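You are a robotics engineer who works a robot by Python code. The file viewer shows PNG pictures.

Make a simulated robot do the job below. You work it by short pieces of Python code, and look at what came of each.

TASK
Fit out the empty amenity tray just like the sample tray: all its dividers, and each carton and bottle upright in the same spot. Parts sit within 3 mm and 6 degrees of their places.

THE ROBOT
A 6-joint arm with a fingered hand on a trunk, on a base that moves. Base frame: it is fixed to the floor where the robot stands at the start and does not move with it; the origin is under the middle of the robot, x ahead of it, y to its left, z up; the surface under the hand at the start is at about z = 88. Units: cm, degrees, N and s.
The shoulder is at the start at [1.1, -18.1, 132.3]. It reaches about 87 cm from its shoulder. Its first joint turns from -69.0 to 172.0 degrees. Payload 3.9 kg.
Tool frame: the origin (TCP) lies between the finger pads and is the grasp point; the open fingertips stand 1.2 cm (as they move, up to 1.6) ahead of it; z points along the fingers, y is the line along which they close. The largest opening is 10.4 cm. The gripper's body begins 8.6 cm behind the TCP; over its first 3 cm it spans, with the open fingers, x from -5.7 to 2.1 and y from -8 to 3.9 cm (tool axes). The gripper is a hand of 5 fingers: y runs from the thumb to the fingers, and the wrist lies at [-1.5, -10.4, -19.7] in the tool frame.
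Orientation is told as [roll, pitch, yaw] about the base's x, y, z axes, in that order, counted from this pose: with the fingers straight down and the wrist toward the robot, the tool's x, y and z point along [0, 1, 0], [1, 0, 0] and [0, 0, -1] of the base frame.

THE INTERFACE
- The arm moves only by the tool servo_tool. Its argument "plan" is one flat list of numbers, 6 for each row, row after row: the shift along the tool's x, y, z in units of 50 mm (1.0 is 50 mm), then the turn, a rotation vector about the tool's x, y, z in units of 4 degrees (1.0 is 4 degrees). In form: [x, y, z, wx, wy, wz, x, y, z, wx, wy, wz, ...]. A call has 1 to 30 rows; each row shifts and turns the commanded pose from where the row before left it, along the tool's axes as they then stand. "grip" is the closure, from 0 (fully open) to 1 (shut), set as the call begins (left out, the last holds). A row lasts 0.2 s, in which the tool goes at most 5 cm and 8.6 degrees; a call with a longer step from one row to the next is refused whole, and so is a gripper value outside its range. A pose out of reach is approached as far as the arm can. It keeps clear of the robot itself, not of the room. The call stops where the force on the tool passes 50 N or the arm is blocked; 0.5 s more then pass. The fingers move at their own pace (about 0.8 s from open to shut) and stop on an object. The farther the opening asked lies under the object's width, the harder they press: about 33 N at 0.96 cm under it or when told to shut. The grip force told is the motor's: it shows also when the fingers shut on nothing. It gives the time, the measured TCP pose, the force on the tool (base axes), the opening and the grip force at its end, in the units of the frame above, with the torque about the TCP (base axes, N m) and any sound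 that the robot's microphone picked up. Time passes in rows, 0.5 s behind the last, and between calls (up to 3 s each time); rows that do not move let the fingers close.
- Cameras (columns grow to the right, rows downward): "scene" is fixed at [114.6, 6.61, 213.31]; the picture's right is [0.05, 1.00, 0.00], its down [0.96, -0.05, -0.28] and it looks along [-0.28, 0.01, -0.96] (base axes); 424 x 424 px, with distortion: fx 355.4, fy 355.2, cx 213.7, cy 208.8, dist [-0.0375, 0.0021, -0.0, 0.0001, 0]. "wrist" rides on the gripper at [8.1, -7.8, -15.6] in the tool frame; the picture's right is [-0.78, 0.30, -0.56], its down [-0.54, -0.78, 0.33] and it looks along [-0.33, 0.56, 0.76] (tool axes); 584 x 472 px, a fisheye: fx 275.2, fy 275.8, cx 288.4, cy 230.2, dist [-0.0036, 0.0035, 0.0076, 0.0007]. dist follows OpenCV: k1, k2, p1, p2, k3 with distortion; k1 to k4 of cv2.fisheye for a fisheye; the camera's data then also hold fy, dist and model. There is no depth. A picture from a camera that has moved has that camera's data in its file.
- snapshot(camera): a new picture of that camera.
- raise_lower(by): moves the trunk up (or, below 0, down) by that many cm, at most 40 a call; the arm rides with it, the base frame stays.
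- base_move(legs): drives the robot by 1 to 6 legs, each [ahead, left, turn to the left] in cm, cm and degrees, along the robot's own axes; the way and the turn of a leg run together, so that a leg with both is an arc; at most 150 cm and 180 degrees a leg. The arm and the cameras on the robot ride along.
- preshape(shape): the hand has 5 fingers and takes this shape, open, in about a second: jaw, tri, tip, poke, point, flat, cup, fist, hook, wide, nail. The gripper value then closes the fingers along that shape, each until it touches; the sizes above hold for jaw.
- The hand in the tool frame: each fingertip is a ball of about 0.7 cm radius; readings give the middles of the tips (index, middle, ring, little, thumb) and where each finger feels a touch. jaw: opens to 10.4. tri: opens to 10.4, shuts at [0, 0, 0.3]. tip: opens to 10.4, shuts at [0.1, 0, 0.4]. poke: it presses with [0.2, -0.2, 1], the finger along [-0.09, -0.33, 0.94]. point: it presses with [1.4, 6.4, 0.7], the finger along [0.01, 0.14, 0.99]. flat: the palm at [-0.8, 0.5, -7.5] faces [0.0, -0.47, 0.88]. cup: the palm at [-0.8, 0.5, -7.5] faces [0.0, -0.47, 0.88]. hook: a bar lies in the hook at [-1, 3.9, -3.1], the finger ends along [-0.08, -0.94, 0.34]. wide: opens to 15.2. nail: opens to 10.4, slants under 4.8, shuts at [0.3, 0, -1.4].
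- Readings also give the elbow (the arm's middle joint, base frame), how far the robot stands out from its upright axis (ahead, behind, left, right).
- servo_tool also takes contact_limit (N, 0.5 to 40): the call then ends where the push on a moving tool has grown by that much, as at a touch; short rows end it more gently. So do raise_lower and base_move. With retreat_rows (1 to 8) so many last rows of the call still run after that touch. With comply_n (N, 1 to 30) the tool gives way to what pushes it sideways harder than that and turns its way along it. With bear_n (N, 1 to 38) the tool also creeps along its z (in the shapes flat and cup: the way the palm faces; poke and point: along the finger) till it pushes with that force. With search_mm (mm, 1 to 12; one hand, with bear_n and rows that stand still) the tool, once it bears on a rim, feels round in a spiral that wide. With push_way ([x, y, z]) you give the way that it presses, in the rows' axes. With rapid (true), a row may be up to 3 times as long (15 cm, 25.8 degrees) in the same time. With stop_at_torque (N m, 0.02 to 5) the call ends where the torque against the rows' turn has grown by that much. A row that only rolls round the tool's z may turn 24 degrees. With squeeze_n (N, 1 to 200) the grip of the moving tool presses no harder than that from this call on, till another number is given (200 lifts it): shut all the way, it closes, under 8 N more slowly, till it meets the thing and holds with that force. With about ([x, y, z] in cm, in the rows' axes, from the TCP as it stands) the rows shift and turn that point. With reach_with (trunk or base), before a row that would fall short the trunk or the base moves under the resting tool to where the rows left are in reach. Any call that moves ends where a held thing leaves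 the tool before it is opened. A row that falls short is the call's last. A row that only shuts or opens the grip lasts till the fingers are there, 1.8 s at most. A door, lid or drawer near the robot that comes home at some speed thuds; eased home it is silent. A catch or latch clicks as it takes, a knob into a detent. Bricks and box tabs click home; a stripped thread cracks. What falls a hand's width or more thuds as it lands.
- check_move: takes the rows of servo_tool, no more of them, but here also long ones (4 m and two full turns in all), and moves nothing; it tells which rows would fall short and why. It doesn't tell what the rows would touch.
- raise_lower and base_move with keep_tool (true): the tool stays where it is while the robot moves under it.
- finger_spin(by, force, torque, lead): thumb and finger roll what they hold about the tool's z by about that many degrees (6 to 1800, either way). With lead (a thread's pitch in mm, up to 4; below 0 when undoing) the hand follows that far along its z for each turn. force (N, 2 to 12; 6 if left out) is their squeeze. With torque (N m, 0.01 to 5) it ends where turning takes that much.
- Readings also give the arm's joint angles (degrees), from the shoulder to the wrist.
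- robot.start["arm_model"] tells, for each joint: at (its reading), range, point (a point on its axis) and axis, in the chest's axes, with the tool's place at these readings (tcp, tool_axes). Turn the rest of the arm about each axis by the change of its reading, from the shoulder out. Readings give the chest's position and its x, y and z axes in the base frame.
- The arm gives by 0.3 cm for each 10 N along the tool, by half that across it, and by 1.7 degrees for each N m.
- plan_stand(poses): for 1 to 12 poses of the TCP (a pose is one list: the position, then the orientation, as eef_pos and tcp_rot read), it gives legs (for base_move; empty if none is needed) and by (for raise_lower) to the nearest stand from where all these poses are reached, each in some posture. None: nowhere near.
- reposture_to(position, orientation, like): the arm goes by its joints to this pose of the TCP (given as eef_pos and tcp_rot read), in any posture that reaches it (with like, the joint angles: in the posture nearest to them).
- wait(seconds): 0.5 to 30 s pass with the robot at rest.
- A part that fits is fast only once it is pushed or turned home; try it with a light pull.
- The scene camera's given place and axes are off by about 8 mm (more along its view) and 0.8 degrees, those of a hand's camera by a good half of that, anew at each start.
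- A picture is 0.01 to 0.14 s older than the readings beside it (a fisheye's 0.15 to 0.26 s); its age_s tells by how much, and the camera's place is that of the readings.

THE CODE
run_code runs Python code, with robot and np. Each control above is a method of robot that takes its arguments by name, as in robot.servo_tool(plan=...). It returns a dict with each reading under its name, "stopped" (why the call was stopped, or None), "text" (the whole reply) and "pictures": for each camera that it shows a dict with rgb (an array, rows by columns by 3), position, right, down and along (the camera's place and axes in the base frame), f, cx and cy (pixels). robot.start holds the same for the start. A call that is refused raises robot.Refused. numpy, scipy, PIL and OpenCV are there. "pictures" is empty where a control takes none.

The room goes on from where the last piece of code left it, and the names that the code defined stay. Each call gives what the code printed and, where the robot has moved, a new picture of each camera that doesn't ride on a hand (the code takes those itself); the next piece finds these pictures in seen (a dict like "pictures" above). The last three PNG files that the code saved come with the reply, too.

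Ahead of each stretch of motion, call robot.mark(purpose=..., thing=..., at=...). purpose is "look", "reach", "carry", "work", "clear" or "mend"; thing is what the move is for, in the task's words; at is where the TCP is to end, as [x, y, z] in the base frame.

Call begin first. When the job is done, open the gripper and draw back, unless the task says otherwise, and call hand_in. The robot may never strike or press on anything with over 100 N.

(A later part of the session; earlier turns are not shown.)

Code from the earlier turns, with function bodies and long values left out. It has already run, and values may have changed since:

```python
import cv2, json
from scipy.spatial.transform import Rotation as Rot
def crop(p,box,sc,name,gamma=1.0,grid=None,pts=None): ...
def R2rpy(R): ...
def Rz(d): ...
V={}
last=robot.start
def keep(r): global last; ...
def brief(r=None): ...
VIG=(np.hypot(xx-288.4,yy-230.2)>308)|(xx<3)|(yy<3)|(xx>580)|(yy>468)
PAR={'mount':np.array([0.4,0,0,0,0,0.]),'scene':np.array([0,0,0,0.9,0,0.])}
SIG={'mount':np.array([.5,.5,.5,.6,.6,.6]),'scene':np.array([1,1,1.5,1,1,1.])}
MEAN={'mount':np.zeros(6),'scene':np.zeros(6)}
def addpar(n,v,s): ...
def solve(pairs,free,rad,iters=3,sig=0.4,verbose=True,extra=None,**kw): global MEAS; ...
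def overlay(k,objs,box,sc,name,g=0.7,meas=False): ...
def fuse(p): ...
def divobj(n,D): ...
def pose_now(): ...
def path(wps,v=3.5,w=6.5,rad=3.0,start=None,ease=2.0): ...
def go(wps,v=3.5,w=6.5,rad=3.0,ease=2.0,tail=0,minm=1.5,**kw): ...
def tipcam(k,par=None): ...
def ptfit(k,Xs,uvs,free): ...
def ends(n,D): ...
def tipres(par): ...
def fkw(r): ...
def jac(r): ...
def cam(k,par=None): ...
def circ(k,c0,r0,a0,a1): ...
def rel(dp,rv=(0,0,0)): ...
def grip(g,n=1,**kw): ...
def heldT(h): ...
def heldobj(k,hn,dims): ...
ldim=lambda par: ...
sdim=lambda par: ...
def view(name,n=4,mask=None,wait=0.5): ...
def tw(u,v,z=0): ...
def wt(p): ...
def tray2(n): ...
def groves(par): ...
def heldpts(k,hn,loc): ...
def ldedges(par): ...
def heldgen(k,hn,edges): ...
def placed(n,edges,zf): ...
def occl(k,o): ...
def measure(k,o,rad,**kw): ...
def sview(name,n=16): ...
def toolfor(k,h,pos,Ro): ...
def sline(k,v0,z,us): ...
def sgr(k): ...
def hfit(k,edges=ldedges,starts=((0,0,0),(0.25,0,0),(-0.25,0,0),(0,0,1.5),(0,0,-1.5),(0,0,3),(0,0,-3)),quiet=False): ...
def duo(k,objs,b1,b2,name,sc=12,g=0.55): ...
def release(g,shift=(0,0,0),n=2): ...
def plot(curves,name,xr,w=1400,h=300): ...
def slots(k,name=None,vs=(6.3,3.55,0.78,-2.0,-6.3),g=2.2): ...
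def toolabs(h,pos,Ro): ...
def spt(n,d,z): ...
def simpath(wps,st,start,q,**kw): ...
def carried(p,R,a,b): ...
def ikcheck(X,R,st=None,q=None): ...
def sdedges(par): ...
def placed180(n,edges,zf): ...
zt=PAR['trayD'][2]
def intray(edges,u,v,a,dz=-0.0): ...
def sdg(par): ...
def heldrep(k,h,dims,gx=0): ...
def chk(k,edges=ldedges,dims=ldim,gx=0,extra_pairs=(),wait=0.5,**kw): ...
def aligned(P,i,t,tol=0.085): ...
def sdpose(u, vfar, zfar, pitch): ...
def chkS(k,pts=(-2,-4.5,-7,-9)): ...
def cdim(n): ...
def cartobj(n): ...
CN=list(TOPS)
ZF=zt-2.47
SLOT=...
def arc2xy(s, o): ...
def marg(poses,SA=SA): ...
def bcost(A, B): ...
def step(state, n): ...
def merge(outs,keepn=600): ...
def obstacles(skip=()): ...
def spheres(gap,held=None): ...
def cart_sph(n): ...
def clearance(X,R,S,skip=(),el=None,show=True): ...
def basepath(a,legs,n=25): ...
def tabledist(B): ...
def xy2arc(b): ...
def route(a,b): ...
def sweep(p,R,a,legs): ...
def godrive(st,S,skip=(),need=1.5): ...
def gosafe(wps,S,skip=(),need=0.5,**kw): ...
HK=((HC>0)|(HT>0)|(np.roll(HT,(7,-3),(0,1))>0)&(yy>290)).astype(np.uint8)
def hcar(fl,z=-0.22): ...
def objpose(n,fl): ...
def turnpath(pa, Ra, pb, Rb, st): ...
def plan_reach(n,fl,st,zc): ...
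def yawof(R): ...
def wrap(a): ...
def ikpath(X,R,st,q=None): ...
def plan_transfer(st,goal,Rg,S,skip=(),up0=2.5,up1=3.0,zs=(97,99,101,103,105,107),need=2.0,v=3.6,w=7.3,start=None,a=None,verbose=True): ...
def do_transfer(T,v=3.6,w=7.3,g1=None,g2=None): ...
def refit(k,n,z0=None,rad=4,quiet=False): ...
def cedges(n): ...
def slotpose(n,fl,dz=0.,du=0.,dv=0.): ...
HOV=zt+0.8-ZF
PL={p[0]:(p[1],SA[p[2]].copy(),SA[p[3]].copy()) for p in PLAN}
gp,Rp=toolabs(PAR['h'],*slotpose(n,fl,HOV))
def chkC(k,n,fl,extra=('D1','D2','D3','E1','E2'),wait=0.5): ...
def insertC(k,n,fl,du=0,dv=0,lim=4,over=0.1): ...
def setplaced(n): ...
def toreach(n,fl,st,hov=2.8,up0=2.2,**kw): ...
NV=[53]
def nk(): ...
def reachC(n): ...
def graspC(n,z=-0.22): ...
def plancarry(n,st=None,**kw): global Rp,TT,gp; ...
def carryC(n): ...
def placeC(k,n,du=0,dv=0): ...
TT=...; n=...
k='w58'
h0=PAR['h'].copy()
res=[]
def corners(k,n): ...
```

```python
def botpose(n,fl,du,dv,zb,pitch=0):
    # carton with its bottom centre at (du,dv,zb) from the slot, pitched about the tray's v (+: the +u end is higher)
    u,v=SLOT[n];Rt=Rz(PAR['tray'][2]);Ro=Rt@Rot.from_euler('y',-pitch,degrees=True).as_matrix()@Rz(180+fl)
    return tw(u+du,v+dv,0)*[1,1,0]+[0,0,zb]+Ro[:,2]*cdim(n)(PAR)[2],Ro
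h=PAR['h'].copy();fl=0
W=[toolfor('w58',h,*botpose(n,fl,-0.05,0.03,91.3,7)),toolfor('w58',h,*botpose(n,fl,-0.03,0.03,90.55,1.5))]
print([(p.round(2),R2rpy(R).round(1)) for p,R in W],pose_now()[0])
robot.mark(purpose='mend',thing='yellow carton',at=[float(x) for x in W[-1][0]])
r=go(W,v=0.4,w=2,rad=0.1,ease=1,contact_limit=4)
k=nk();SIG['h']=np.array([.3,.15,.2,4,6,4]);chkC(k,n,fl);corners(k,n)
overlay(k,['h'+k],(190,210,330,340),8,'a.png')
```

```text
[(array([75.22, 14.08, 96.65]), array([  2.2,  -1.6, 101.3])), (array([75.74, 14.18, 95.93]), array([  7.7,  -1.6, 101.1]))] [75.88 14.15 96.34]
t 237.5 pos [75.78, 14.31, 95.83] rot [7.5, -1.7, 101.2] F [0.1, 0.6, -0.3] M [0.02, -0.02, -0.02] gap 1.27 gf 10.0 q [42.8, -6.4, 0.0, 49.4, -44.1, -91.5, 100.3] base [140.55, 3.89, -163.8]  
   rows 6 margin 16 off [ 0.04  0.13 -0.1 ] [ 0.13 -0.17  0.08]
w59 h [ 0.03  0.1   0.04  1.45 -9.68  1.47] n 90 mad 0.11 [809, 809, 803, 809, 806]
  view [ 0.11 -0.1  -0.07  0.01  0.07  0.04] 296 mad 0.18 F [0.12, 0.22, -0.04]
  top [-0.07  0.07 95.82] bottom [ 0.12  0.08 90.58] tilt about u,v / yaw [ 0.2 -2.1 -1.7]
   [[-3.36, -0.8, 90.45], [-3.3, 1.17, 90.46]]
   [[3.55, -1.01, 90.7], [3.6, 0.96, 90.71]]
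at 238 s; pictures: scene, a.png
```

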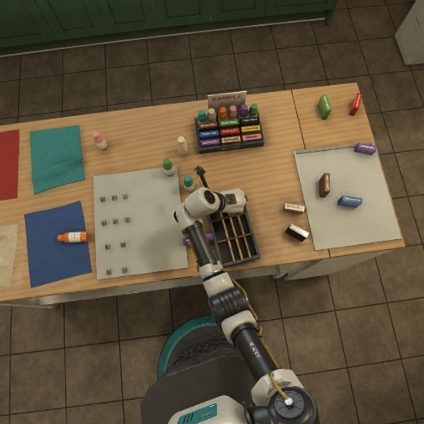

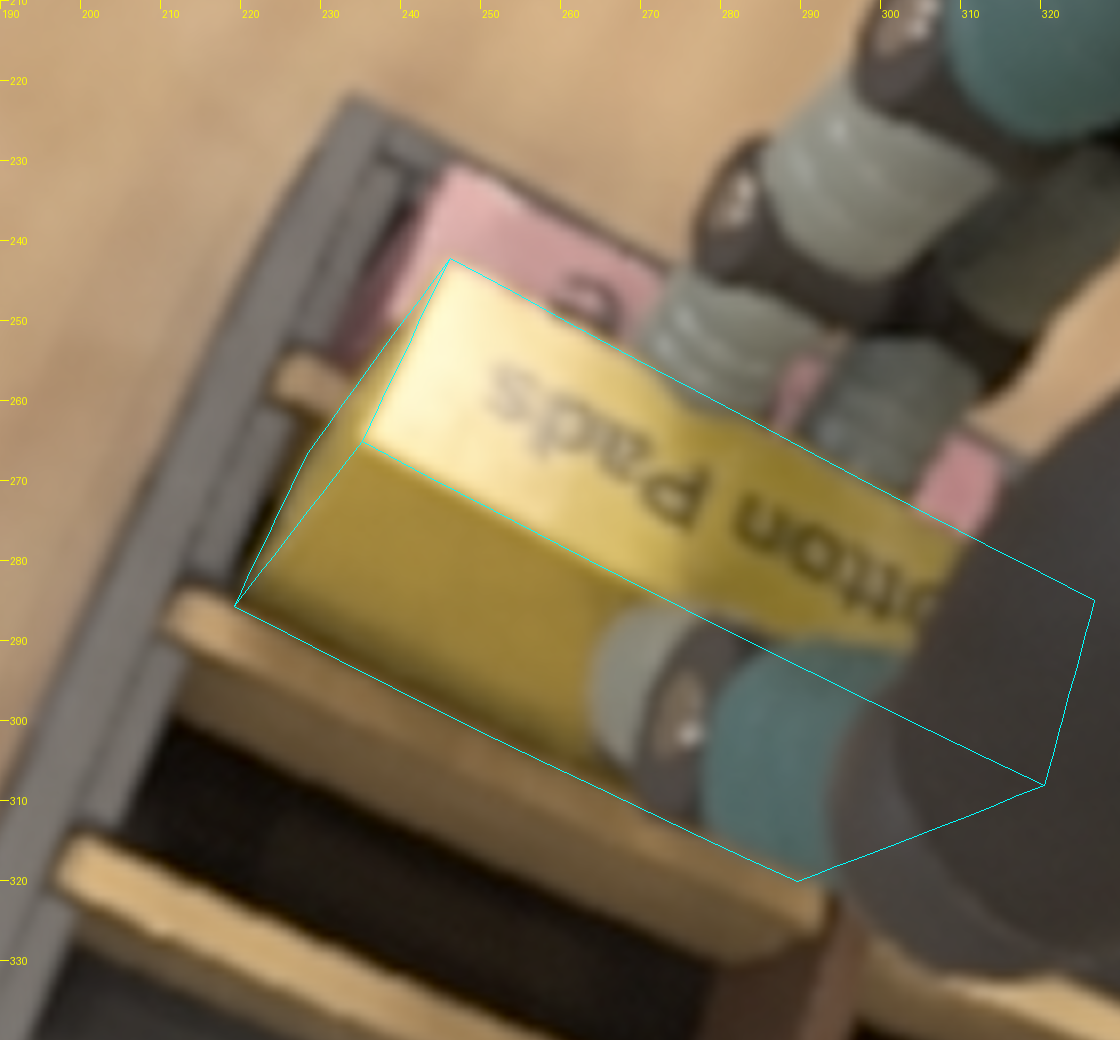

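```python
h=PAR['h'].copy();w_=toolfor(k,h,*botpose(n,fl,0,0.0,ZF-0.08,0))
robot.mark(purpose='carry',thing='yellow carton',at=[float(x) for x in w_[0]])
r=go([w_],v=0.7,w=2,ease=1,contact_limit=4)
k=nk();b_,e=chkC(k,n,fl)
if b_[2]<ZF+0.25:
    robot.mark(purpose='clear',thing=n+' carton',at=[float(x) for x in pose_now()[0]+[0,0,3]])
    release(0.72);setplaced(n)
    k=nk();view(k,mask=HK);overlay(k,['pink','yellow','tray'],(160,190,380,350),5,'a.png')
    n='purple';fl=PL[n][0];g,Rg,TT=toreach(n,fl,PL[n][1]);print([(p.round(1),R2rpy(R).round(0)) for p,R in TT[1]+TT[3]])
```

```text
t 239.5 pos [75.76, 14.16, 94.26] rot [10.1, -1.4, 102.9] F [0.3, -0.2, 0.6] M [0.0, 0.0, -0.02] gap 1.23 gf 9.7 q [40.0, -6.4, 0.0, 51.0, -44.4, -87.6, 101.2] base [140.55, 3.89, -163.8]  
   rows 4 margin 16 off [-0.05 -0.12 -0.07] [-0.25  0.46  0.03]
w60 h [  0.01   0.16   0.21  -1.35 -10.46   1.13] n 82 mad 0.11 [719, 778, 573, 719, 611]
  view [ 0.14 -0.07 -0.02  0.01  0.02  0.03] 276 mad 0.18 F [0.24, -0.04, 0.12]
  top [-0.05  0.02 94.07] bottom [-0.02  0.26 88.82] tilt about u,v / yaw [ 2.7 -0.4  0.1]
t 241.7 pos [75.81, 14.09, 94.35] rot [10.0, -1.4, 102.8] F [-0.1, -0.5, 1.9] M [0.04, 0.01, -0.02] gap 2.75 gf 0.1 q [40.1, -6.4, 0.0, 51.0, -44.4, -87.7, 101.2] base [140.55, 3.89, -163.8]  
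   touch [None, [-1.28, 2.08, 1.18], None, None, None]
   transfer z,t,fw,margin,clear,rows (99, 0.3, 0, 17, 2.0, 7, 11) legs [[-6.0, -32.0, 18.0]]
[(array([75.8, 14.1, 97.5]), array([ 10.,  -1., 103.])), (array([76.1, 27.1, 99. ]), array([  0.,   0., 116.])), (array([55.9, 66.6, 97.5]), array([  0.,   0., 165.])), (array([55.9, 66.6, 95.5]), array([  0.,   0., 165.]))]
at 242 s; pictures: scene, a.png
```

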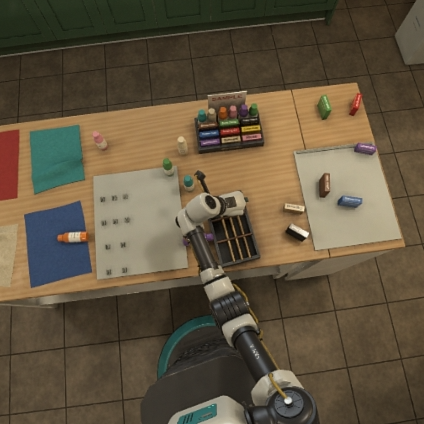

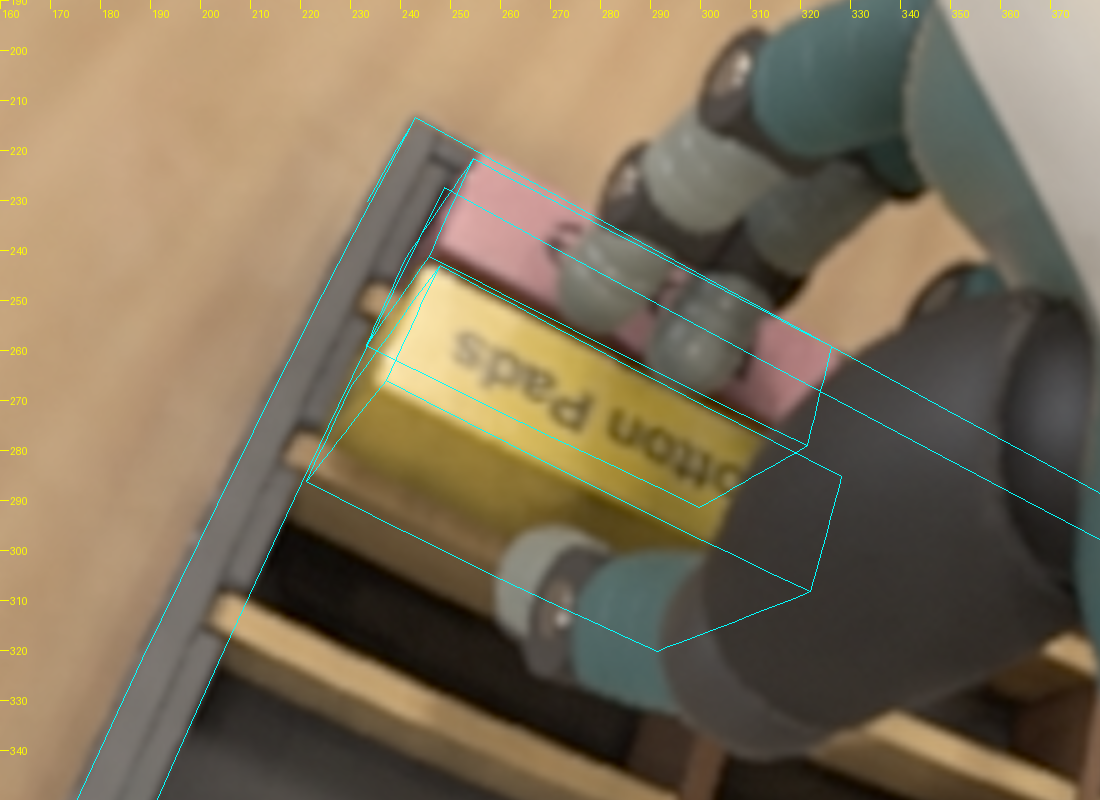

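```python
print(reachC(n))
```

```text
t 244.0 pos [76.13, 27.3, 98.9] rot [0.1, -0.1, 115.7] F [0.0, -0.1, -0.6] M [-0.03, 0.04, 0.02] gap 2.77 gf 0.1 q [36.9, 8.7, 0.0, 67.3, -29.0, -93.7, 71.2] base [140.55, 3.89, -163.8]  
   rows 7 margin 16 off [ 0.02  0.2  -0.1 ] [ 0.05  0.13 -0.32]
t 246.8 pos [64.46, 36.68, 98.98] rot [0.1, -0.1, 133.7] F [-0.4, 0.0, -0.1] M [0.0, -0.03, 0.02] gap 2.77 gf 0.2 q [37.1, 8.5, 0.0, 67.1, -29.2, -93.8, 71.3] base [133.13, 34.22, -146.0]  
t 250.1 pos [55.9, 66.64, 95.31] rot [0.1, 0.3, 164.7] F [0.0, 0.5, 0.2] M [-0.01, -0.01, -0.01] gap 3.61 gf 0.1 q [27.1, 46.8, 0.0, 52.5, 24.0, -55.9, 28.3] base [133.13, 34.22, -146.0]  
   rows 12 margin 22 off [ 0.03  0.06 -0.15] [-0.18 -0.26  0.05]
   purple [55.74 66.71 76.67 88.92] d [-0.16  0.13  2.02 -0.07] n 97 good 65 mad 0.30
True
at 251 s; pictures: scene, a.png
```

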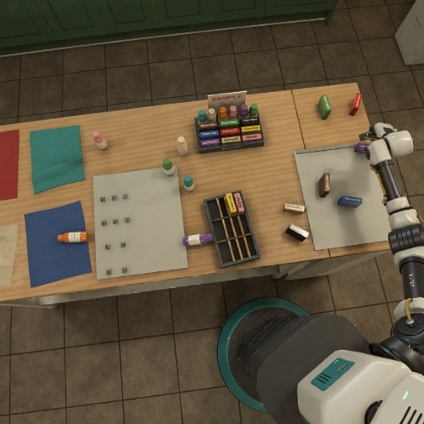

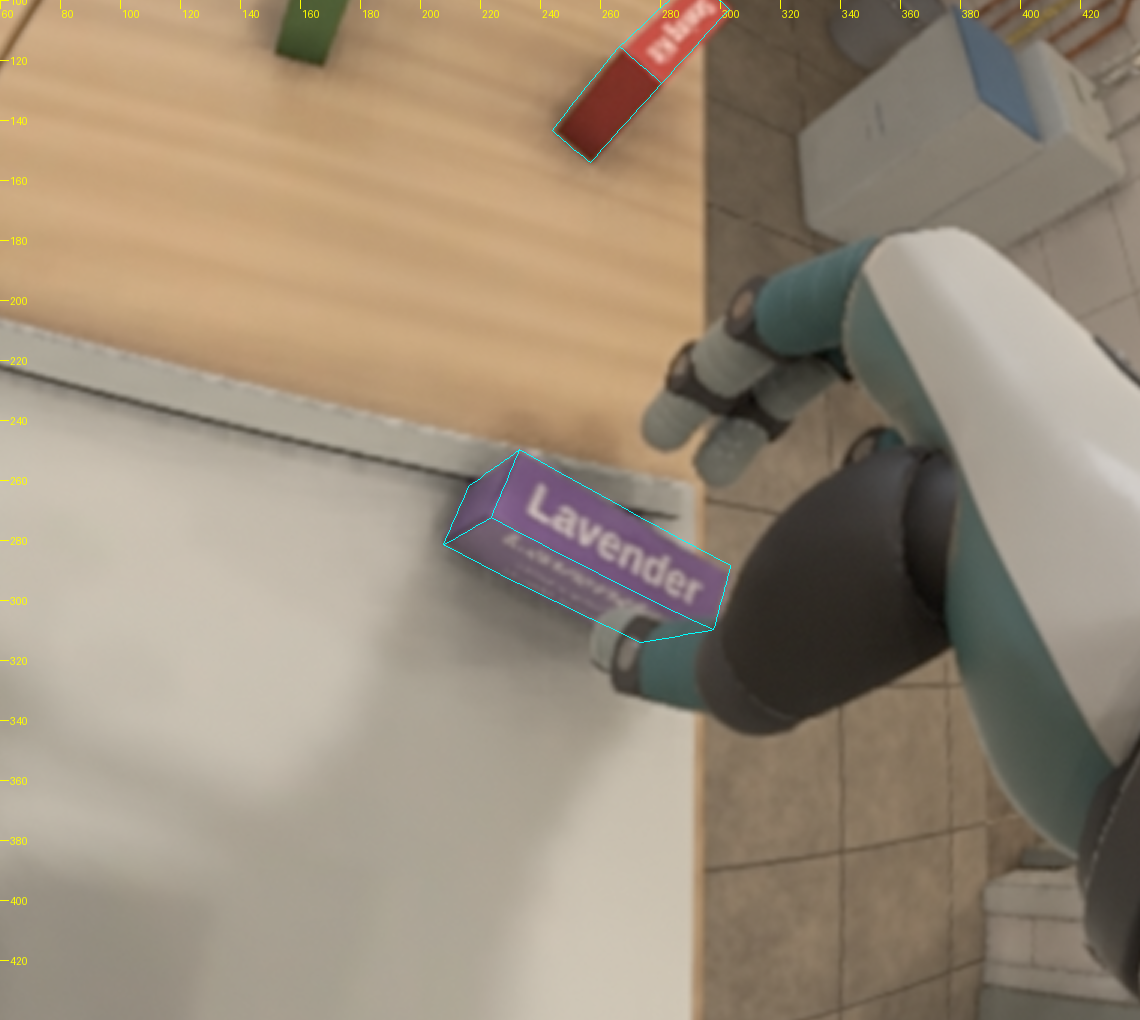

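```python
k='w%d'%NV[0];print(refit(k,n,rad=2));print(refit(k,n,rad=2))
overlay(k,[n],(190,230,320,330),9,'a.png',meas=True)
crop(V[k],(190,230,320,330),9,'b.png',0.7,10)
```

```text
purple [55.72 66.73 76.66 88.85] d [-0.02  0.02 -0.01 -0.06] n 97 good 65 mad 0.29
True
   purple [55.7  66.75 76.62 88.79] d [-0.02  0.02 -0.03 -0.06] n 95 good 66 mad 0.26
True
at 251 s; pictures: a.png, b.png
```

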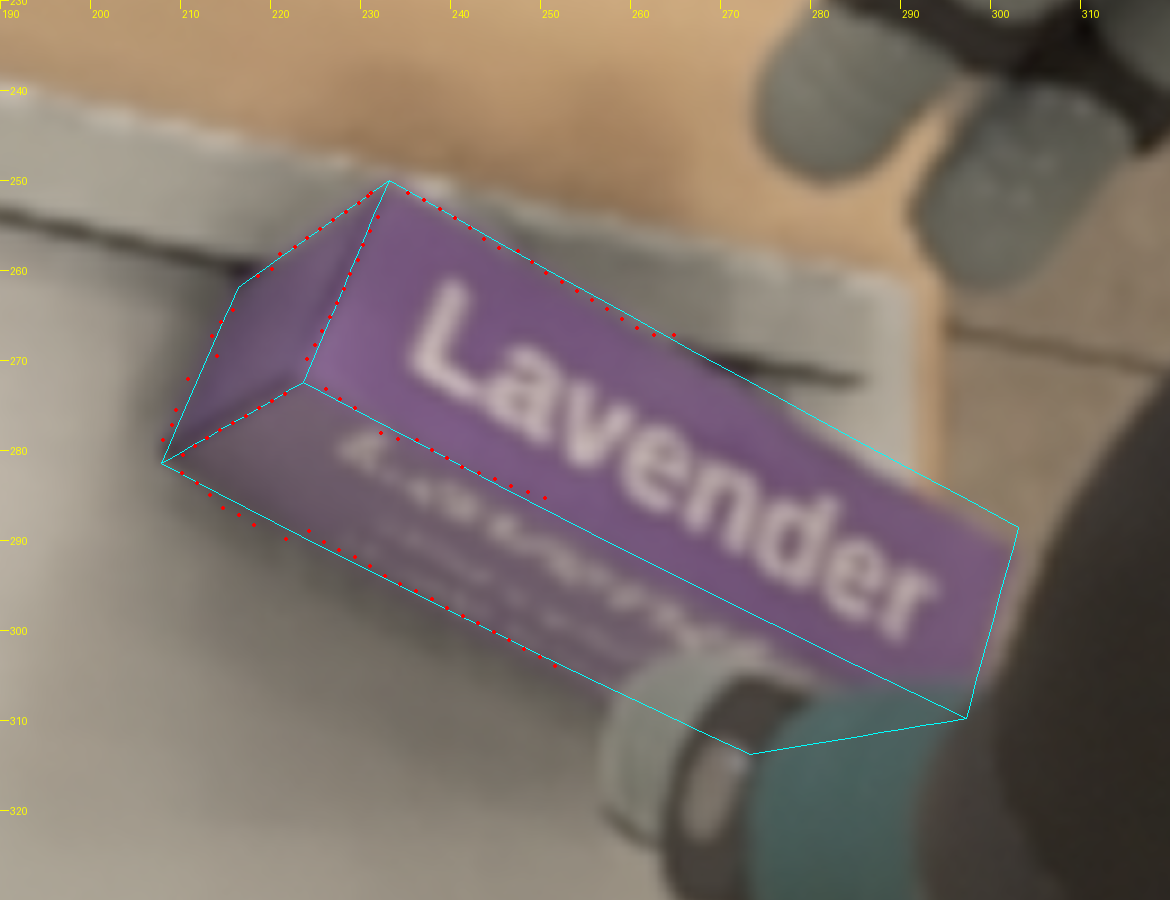

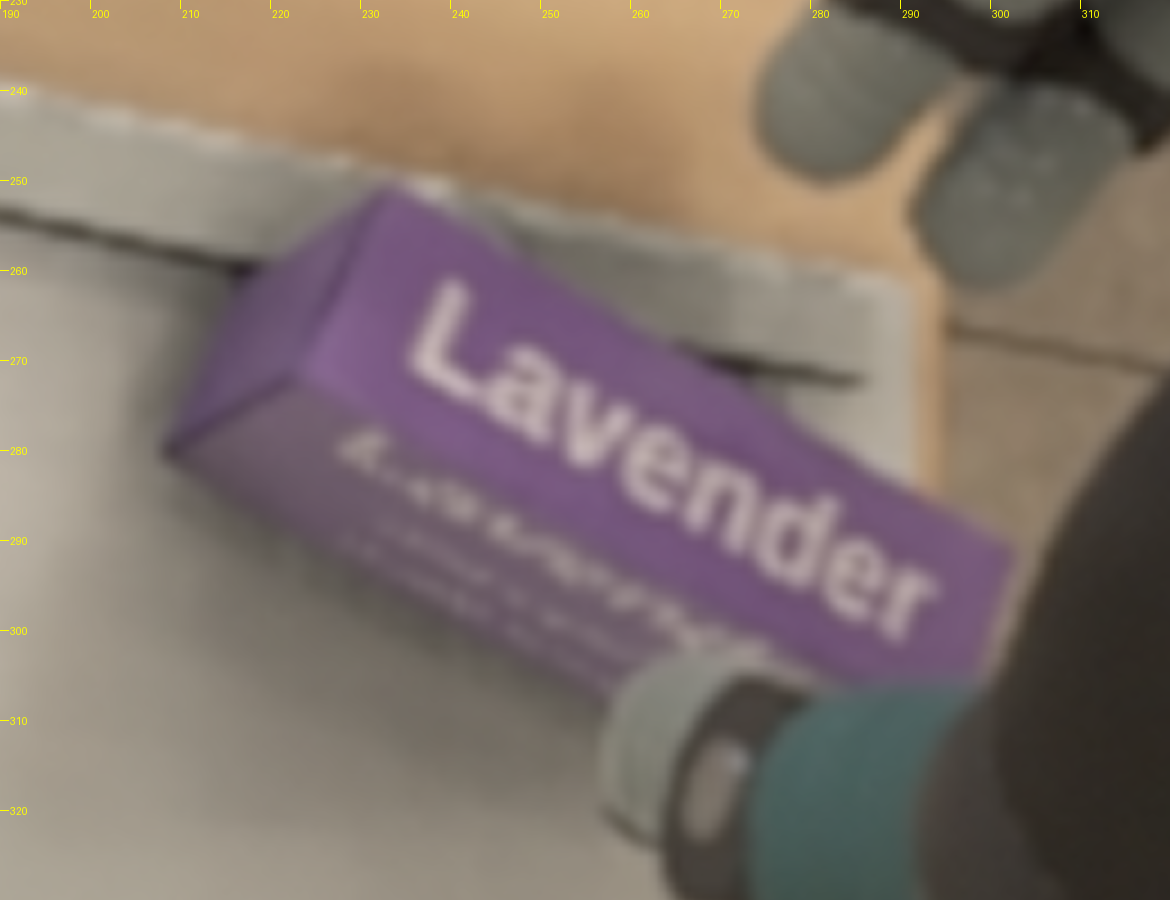

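```python
def pmask(P): m=np.zeros((472,584),np.uint8);cv2.fillPoly(m,[np.array(P,np.int32)],1);return m>0
HO=pmask([(270,240),(278,225),(284,212),(310,190),(345,175),(380,172),(584,172),(584,472),(400,472),(370,335),(320,348),(296,340),(268,336),(254,322),(254,306),(262,299),(273,298),(283,303),(296,302),(302,290),(318,265),(308,266),(296,266),(288,256),(276,253)])
HB=pmask([(260,296),(265,284),(276,282),(286,287),(299,288),(307,275),(318,260),(345,246),(345,175),(584,172),(584,472),(400,472),(370,335),(320,345),(296,335),(268,326),(260,310)])
V[k]['mask']=HO|VIG;PAR[n][3]=88.92;print(refit(k,n,rad=2.5))
overlay(k,[n],(190,230,320,330),9,'a.png',meas=True)
def reachC(n):
    robot.mark(purpose='reach',thing=n+' carton',at=[float(x) for x in g])
    do_transfer(TT,g2=0.62);k=nk();view(k,mask=HO);ok=refit(k,n);overlay(k,[m for m in CN if np.linalg.norm(PAR[m][:2]-PAR[n][:2])<22],(60,100,440,440),3,'a.png');return ok
def graspC(n,z=-0.22):
    fl=PL[n][0];g,Rg=toolabs(hcar(fl,z),*objpose(n,fl));r=go([(g,Rg)],v=1.2,contact_limit=5);assert not r['stopped']
    k=nk();view(k,mask=HO);ok=refit(k,n,rad=3);c=cam(k);t=c['R'].T@(objpose(n,fl)[0]-c['tcp']);print('top centre in tool',t.round(2))
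    assert abs(t[1])<0.4 and abs(t[0])<0.6 and -0.45<t[2]<0.0,'off'
    r=grip(1.0,n=1,squeeze_n=10);k=nk();view(k,mask=HB);addpar('h',[t[0],-0.1,t[2],0,0,-1],[.2,.12,.12,4,4,4]);hfit(k,cedges(n))
    overlay(k,['h'+k],(160,190,380,350),5,'b.png');assert 1.2<last['finger_gap']<2.1
graspC(n,-0.22)
```

```text
purple [55.83 66.69 74.67 88.89] d [ 0.13 -0.06 -1.96 -0.03] n 125 good 76 mad 0.36
False
t 252.3 pos [55.99, 66.56, 92.43] rot [-0.1, -0.2, 164.6] F [-0.1, 0.8, -0.2] M [0.0, -0.05, 0.02] gap 3.61 gf 0.2 q [28.4, 44.3, 0.0, 47.1, 21.6, -51.1, 27.3] base [133.13, 34.22, -146.0]  
   rows 5 margin 21 off [ 0.19 -0.14 -0.12] [ 0.15  0.17 -0.07]
   purple [55.83 66.69 76.31 88.86] d [ 0.01 -0.    1.64 -0.03] n 130 good 68 mad 0.38
top centre in tool [-0.05  0.11 -0.2 ]
t 254.3 pos [55.88, 66.7, 92.54] rot [-0.1, -0.2, 164.6] F [-0.8, -0.7, 0.0] M [-0.01, -0.03, -0.02] gap 1.55 gf 9.4 q [28.5, 44.3, 0.0, 46.9, 21.6, -51.0, 27.2] base [133.13, 34.22, -146.0]  
   tips [[0.86, 1.56, 0.36], [-0.91, 1.53, 0.4], [-2.51, -0.67, -6.0], [-3.53, -0.8, -6.61], [0.04, -1.49, 0.31]] ['touch: [[0.91, 1.1, 0.38], [-0.79, 1.09, 0.41], -, -, [0.04, -0.92, 0.3]]']
w64 h [-0.03  0.02 -0.32  0.93 -0.64  0.06] n 109 mad 0.28 [596, 467, 472, 596, 564, 596, 259]
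at 255 s; pictures: scene, a.png, b.png
```

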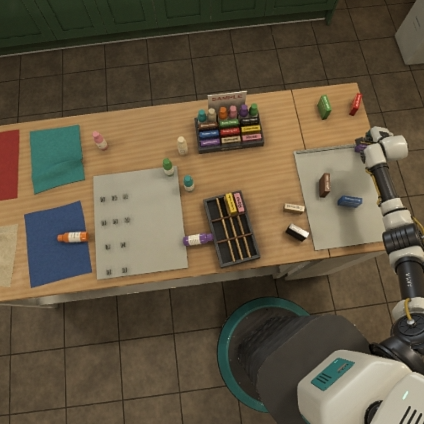

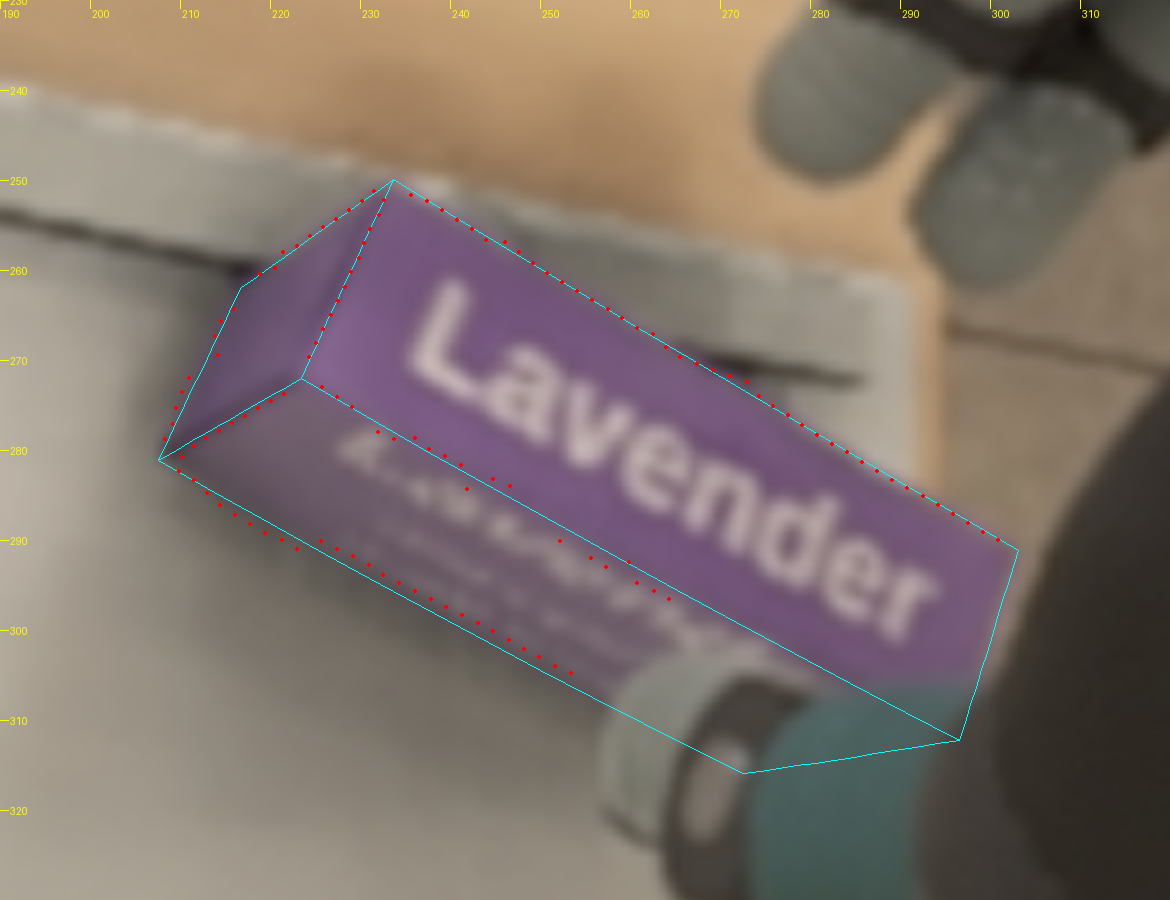

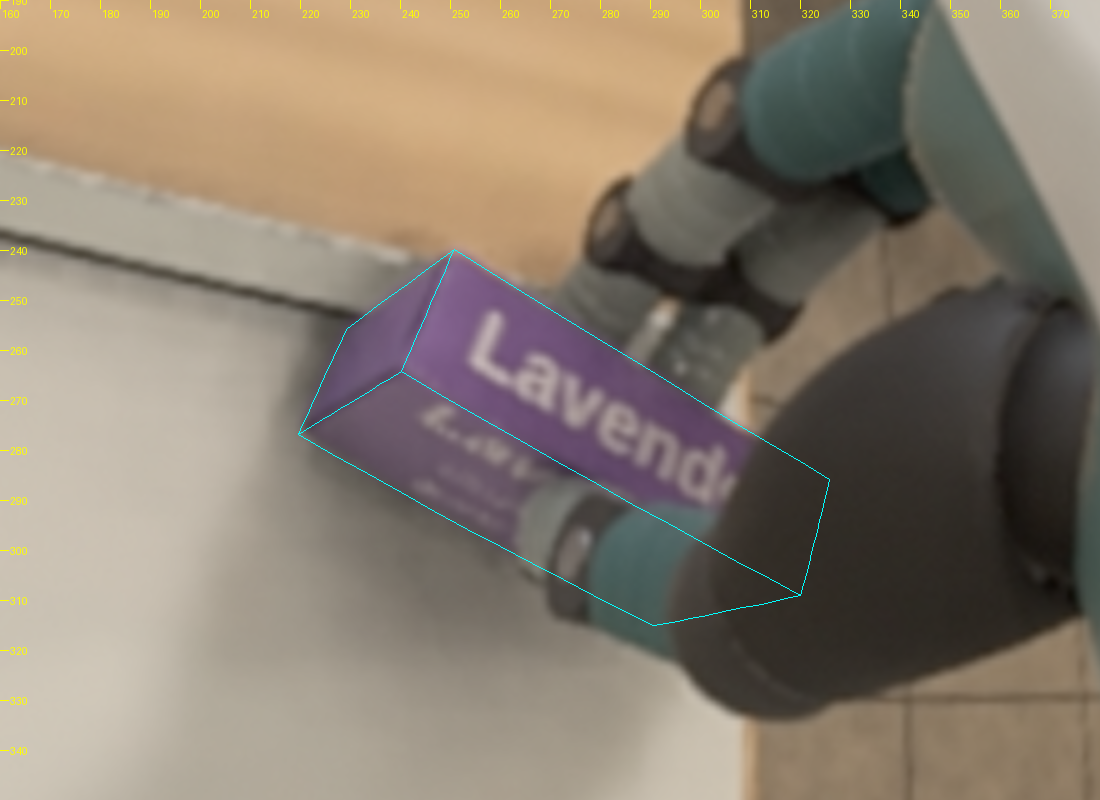

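```python
def sgn(n): return 1 if PL[n][0] else -1
def hovpose(n): s=sgn(n);return botpose(n,PL[n][0],-s*0.13,0,zt+0.95,-s*5)
def plancarry(n,st=None,**kw):
    global gp,Rp,TT
    gp,Rp=toolabs(PAR['h'],*hovpose(n))
    TT=plan_transfer(PL[n][2] if st is None else st,gp,Rp,spheres(1.9,cart_sph(n)),skip=(n,),up0=3,up1=1.5,zs=(98,99,100,101,102,103,104,105,106,107,109),**kw)
    print([(p.round(1),R2rpy(R).round(0)) for p,R in TT[1]+TT[3]])
def gow(W,**kw):
    p,R=pose_now();rows=[]
    for x,r in W: rows.append(np.r_[R.T@(x-p)/5,np.degrees(Rot.from_matrix(R.T@r).as_rotvec())/4]);p,R=x,r
    Q,mg,el=ikcheck(np.array([x for x,r in W]),np.array([r for x,r in W]))
    if mg.min()<1.5: print(mg,Q);raise RuntimeError('ik')
    r=keep(robot.servo_tool(plan=[float(x) for x in np.ravel(rows)],**kw));brief();print('   margin %.0f'%mg.min(),'off',(np.array(r['eef_pos'])-W[-1][0]).round(2));return r
def insW(n,dv=0,du=0):
    s=sgn(n);fl=PL[n][0]
    st=[(-0.13,zt+0.6,5),(-0.13,zt+0.3,5),(-0.13,zt-0.05,5),(0.0,zt-0.1,4.7),(0.12,zt-0.15,4),(0.12,zt-0.5,2.7),(0.06,zt-0.95,1.3),(0,zt-1.5,0.4),(0,zt-2.05,0),(0,ZF-0.05,0)]
    return [botpose(n,fl,s*a+du,dv,z,-s*p) for a,z,p in st]
def insertC(k,n,fl,du=0,dv=0,lim=4):
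    return gow([toolfor(k,PAR['h'],*w) for w in insW(n,dv,du)],contact_limit=lim)
def chkC(k,n,fl,wait=0.5,starts=((0,0,0),(0,0,2),(0,0,-2),(0,0.15,0),(0,-0.15,0))):
    view(k,mask=HB,wait=wait);MEAN['h']=PAR['h'].copy();SIG['h']=np.array([.2,.12,.12,3,4,3]);hfit(k,cedges(n),starts=starts);V[k]['occ']=occl(k,'h'+k)|HK
    for m in CN:
        if m!=n and np.abs(wt(np.r_[PAR[m][:2],0])[:2]).max()<11: V[k]['occ']|=occl(k,m)
    SIG['v_'+k][:]=[.15,.15,.1,.1,.1,.3]
    res=solve([(k,'tray')],['v_'+k],2,iters=3,step=3,endm=1.5,verbose=False);r=res[k,'tray'];print('  view',PAR['v_'+k].round(2),len(r),'mad %.2f'%np.median(np.abs(r)),'F',last.get('mean force'))
    t,Rl=heldT(PAR['h']);c=cam(k);Rw=c['R']@Rl;H=cdim(n)(PAR)[2];top=c['tcp']+c['R']@t;bot=top-H*Rw[:,2]
    e=np.degrees(Rot.from_matrix(Rz(PAR['tray'][2]).T@Rw@Rz(180+fl).T).as_rotvec())
    o=np.r_[SLOT[n],0];print('  top',(wt(top)-o).round(2),'bottom',(wt(bot)-o).round(2),'tilt about u,v / yaw',e.round(1));corners(k,n)
    return wt(bot)-o,e
plancarry(n)
W=[toolabs(PAR['h'],*w) for w in insW(n)];print(ikpath(np.array([x for x,r in W]),np.array([r for x,r in W]),TT[5])[1].round(0))
```

```text
transfer z,t,fw,margin,clear,rows (98, 0.3, 0, 30, 2.0, 6, 9) legs [[-38.0, -28.0, 60.0]]
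[(array([55.8, 66.7, 96.5]), array([ -0.,  -0., 165.])), (array([58.7, 57.1, 98. ]), array([   0.,    0., -178.])), (array([90.9, 20.2, 97.5]), array([ -4.,  -1., -78.])), (array([90.9, 20.2, 96. ]), array([ -4.,  -1., -78.]))]
[44. 44. 45. 45. 45. 45. 46. 47. 47. 48.]
at 255 s; pictures: none, as the robot has not moved
```

```python
def carryC(n):
    fl=PL[n][0];robot.mark(purpose='carry',thing=n+' carton',at=[float(x) for x in toolabs(PAR['h'],*slotpose(n,fl))[0]])
    do_transfer(TT);k=nk();o=chkC(k,n,fl);overlay(k,['h'+k,'tray','D1','D2','D3','E1','E2'],(130,160,400,380),4,'a.png');return k
k=carryC(n)
```

```text
t 256.4 pos [58.76, 57.1, 98.1] rot [-0.4, -0.1, -178.1] F [-0.2, 0.0, -1.0] M [-0.01, -0.01, 0.01] gap 1.5 gf 10.3 q [18.0, 46.7, 0.0, 75.8, 29.2, -63.8, 24.3] base [133.13, 34.21, -146.0]  
   rows 6 margin 24 off [ 0.07 -0.04  0.1 ] [0.4  0.11 0.09]
t 260.9 pos [68.14, 26.5, 98.17] rot [-0.3, -0.1, -118.7] F [0.0, -1.6, -1.0] M [0.04, 0.01, -0.01] gap 1.46 gf 10.2 q [18.1, 46.7, 0.0, 75.7, 29.4, -63.7, 24.3] base [125.52, 78.99, -86.3]  
t 263.0 pos [91.05, 20.3, 95.88] rot [-4.3, -0.9, -78.0] F [-0.2, -0.6, -0.7] M [0.0, 0.02, -0.01] gap 1.46 gf 9.8 q [24.6, 22.7, 0.0, 84.5, 24.9, -71.6, -11.9] base [125.52, 78.99, -86.3]  
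   rows 9 margin 34 off [ 0.12  0.08 -0.14] [ 0.04 -0.06  0.28]
w65 h [-0.03  0.02 -0.35  0.54  0.83 -1.28] n 115 mad 0.18 [830, 831, 830, 830, 830]
  view [-0.08 -0.    0.02 -0.01  0.06  0.04] 330 mad 0.19 F [0.03, 0.33, -0.77]
  top [ 0.27  0.06 96.25] bottom [ 0.03  0.03 92.37] tilt about u,v / yaw [-0.3  3.5  1.6]
   [[3.45, 1.11, 92.15], [3.5, -0.86, 92.16]]
   [[-3.44, 0.92, 92.58], [-3.39, -1.05, 92.59]]
at 263 s; pictures: scene, a.png
```

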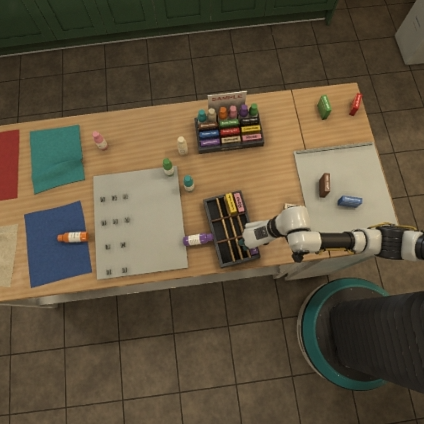

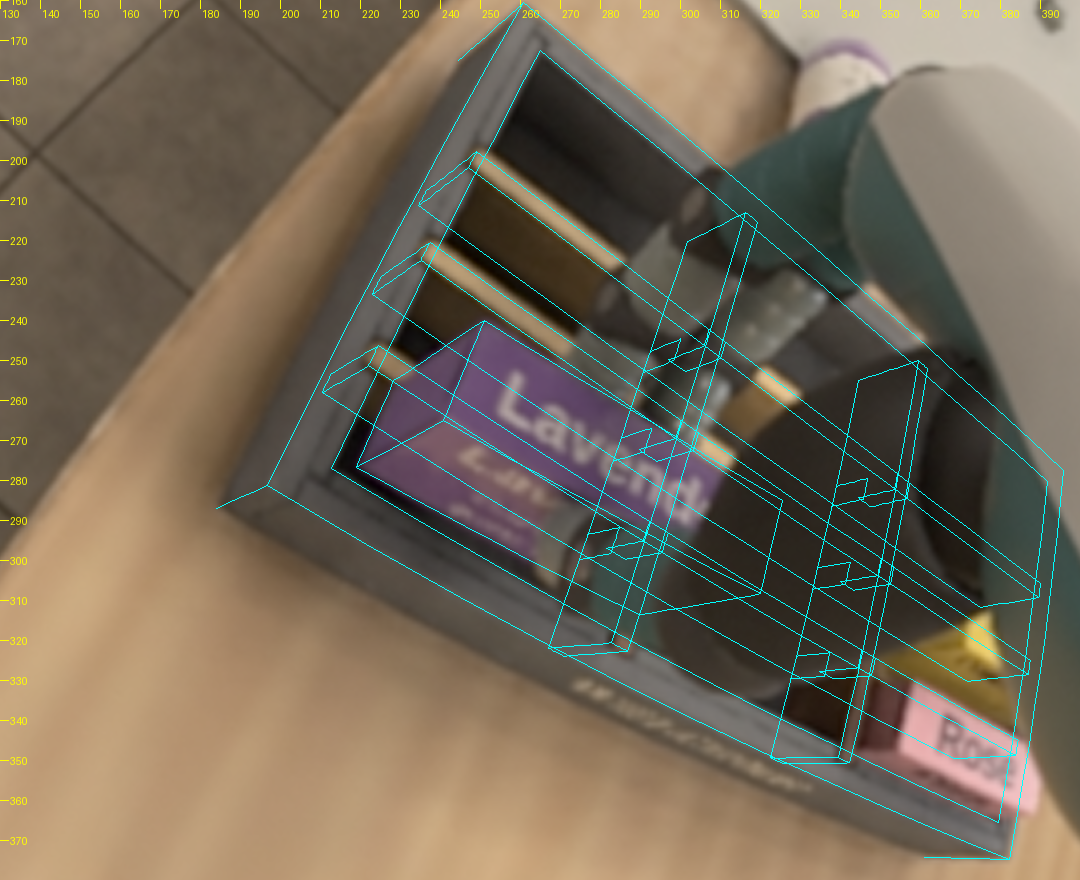

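```python
def placeC(k,n,du=0,dv=0):
    fl=PL[n][0];r=insertC(k,n,fl,du,dv);k=nk();b_,e=chkC(k,n,fl)
    overlay(k,['h'+k,'tray'],(160,190,380,350),5,'a.png')
    if b_[2]>ZF+0.3: print('NOT DOWN');return False
    robot.mark(purpose='clear',thing=n+' carton',at=[float(x) for x in pose_now()[0]+[0,0,3]])
    release(0.72);setplaced(n);return True
def nextC(m,**kw):
    global n,fl,g,Rg,TT
    n=m;fl=PL[n][0];g,Rg,TT=toreach(n,fl,PL[n][1],**kw);print([(p.round(1),R2rpy(R).round(0)) for p,R in TT[1]+TT[3]])
if placeC(k,n): nextC('cream')
```

```text
t 266.4 pos [90.73, 20.11, 92.93] rot [-0.9, -0.6, -79.9] F [-1.1, 0.9, -0.3] M [-0.01, -0.01, 0.0] gap 1.45 gf 9.7 q [24.5, 22.7, 0.0, 79.1, 27.4, -67.2, -11.5] base [125.52, 78.99, -86.3] STOP stopped in row 10: the force on the tool changed by as much as was asked; the commanded pose now lies on the row's line, as far along as the tool got
   margin 44 off [-0.09 -0.08  0.42]
w66 h [ 0.02  0.03 -0.31 -2.22  3.56 -1.81] n 112 mad 0.15 [811, 690, 690, 685, 570]
  view [ 0.06  0.06 -0.04 -0.01  0.03  0.02] 265 mad 0.18 F [0.27, -0.06, 0.55]
  top [ 0.04  0.01 93.17] bottom [ 0.21 -0.18 89.29] tilt about u,v / yaw [-2.9 -2.5  0.4]
   [[3.66, 0.83, 89.39], [3.67, -1.14, 89.5]]
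   [[-3.24, 0.77, 89.09], [-3.23, -1.2, 89.19]]
t 268.4 pos [90.73, 20.11, 92.91] rot [-0.9, -0.7, -79.9] F [-0.7, 0.0, -1.0] M [0.0, 0.01, -0.02] gap 2.89 gf 0.0 q [24.5, 22.7, 0.0, 79.1, 27.4, -67.1, -11.5] base [125.52, 78.99, -86.3]  
   touch None
   transfer z,t,fw,margin,clear,rows (98, 0.5, 6, 20, 2.3, 0, 13) legs []
[(array([90.7, 20.1, 96.5]), array([ -1.,  -1., -80.])), (array([84.7, 22.4, 98. ]), array([  0.,   0., -46.])), (array([77.8, 36.8, 96.5]), array([  0.,   0., -13.])), (array([77.8, 36.8, 94.6]), array([  0.,   0., -13.]))]
at 268 s; pictures: scene, a.png
```

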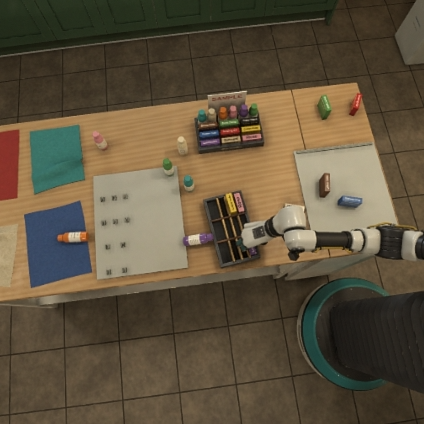

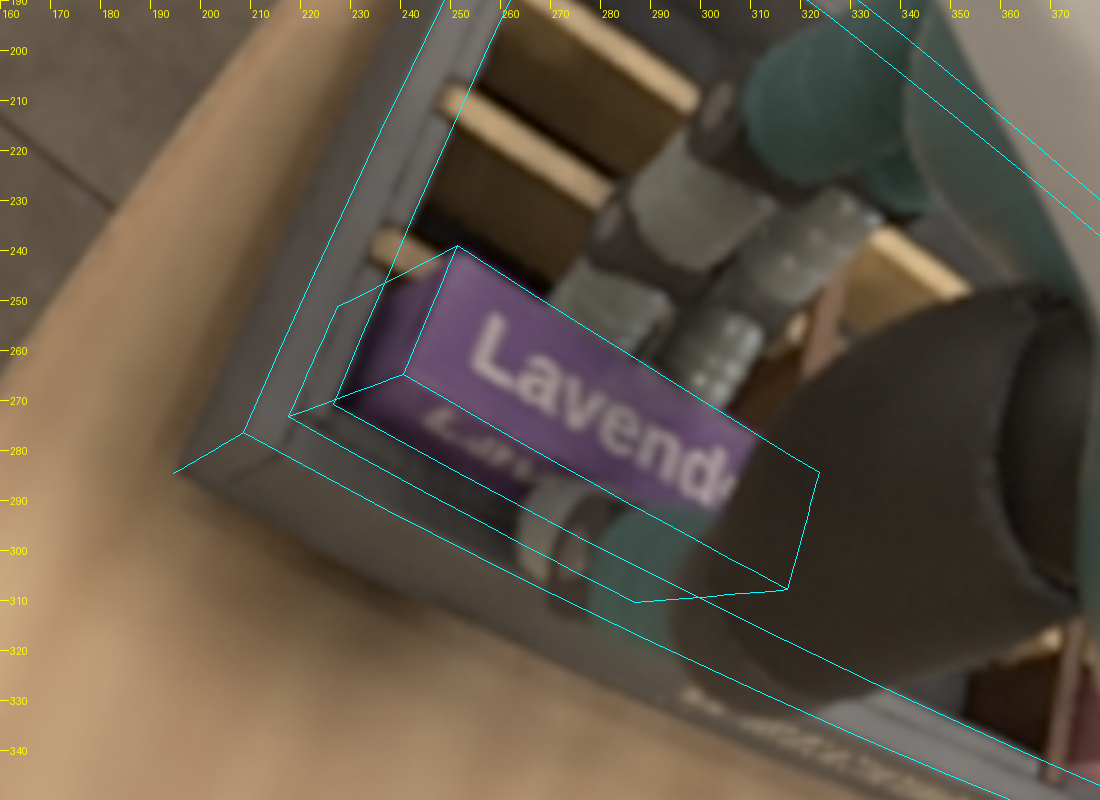

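```python
k=nk();view(k,mask=HO,wait=0);overlay(k,['purple','tray'],(160,190,380,350),5,'b.png')
print(reachC(n))
```

```text
t 271.4 pos [77.9, 36.92, 94.48] rot [0.0, -0.5, -12.7] F [-0.7, 0.3, 0.7] M [-0.01, 0.0, 0.02] gap 3.74 gf 0.1 q [18.3, 53.4, 0.0, 69.5, 87.4, -94.3, -86.7] base [125.52, 78.99, -86.3]  
   rows 13 margin 20 off [ 0.08  0.16 -0.1 ] [-0.11 -0.49  0.2 ]
   cream [ 77.88  36.87 256.98  88.14] d [ 0.09  0.11 -0.11  0.03] n 120 good 93 mad 0.17
True
at 272 s; pictures: scene, b.png, a.png
```

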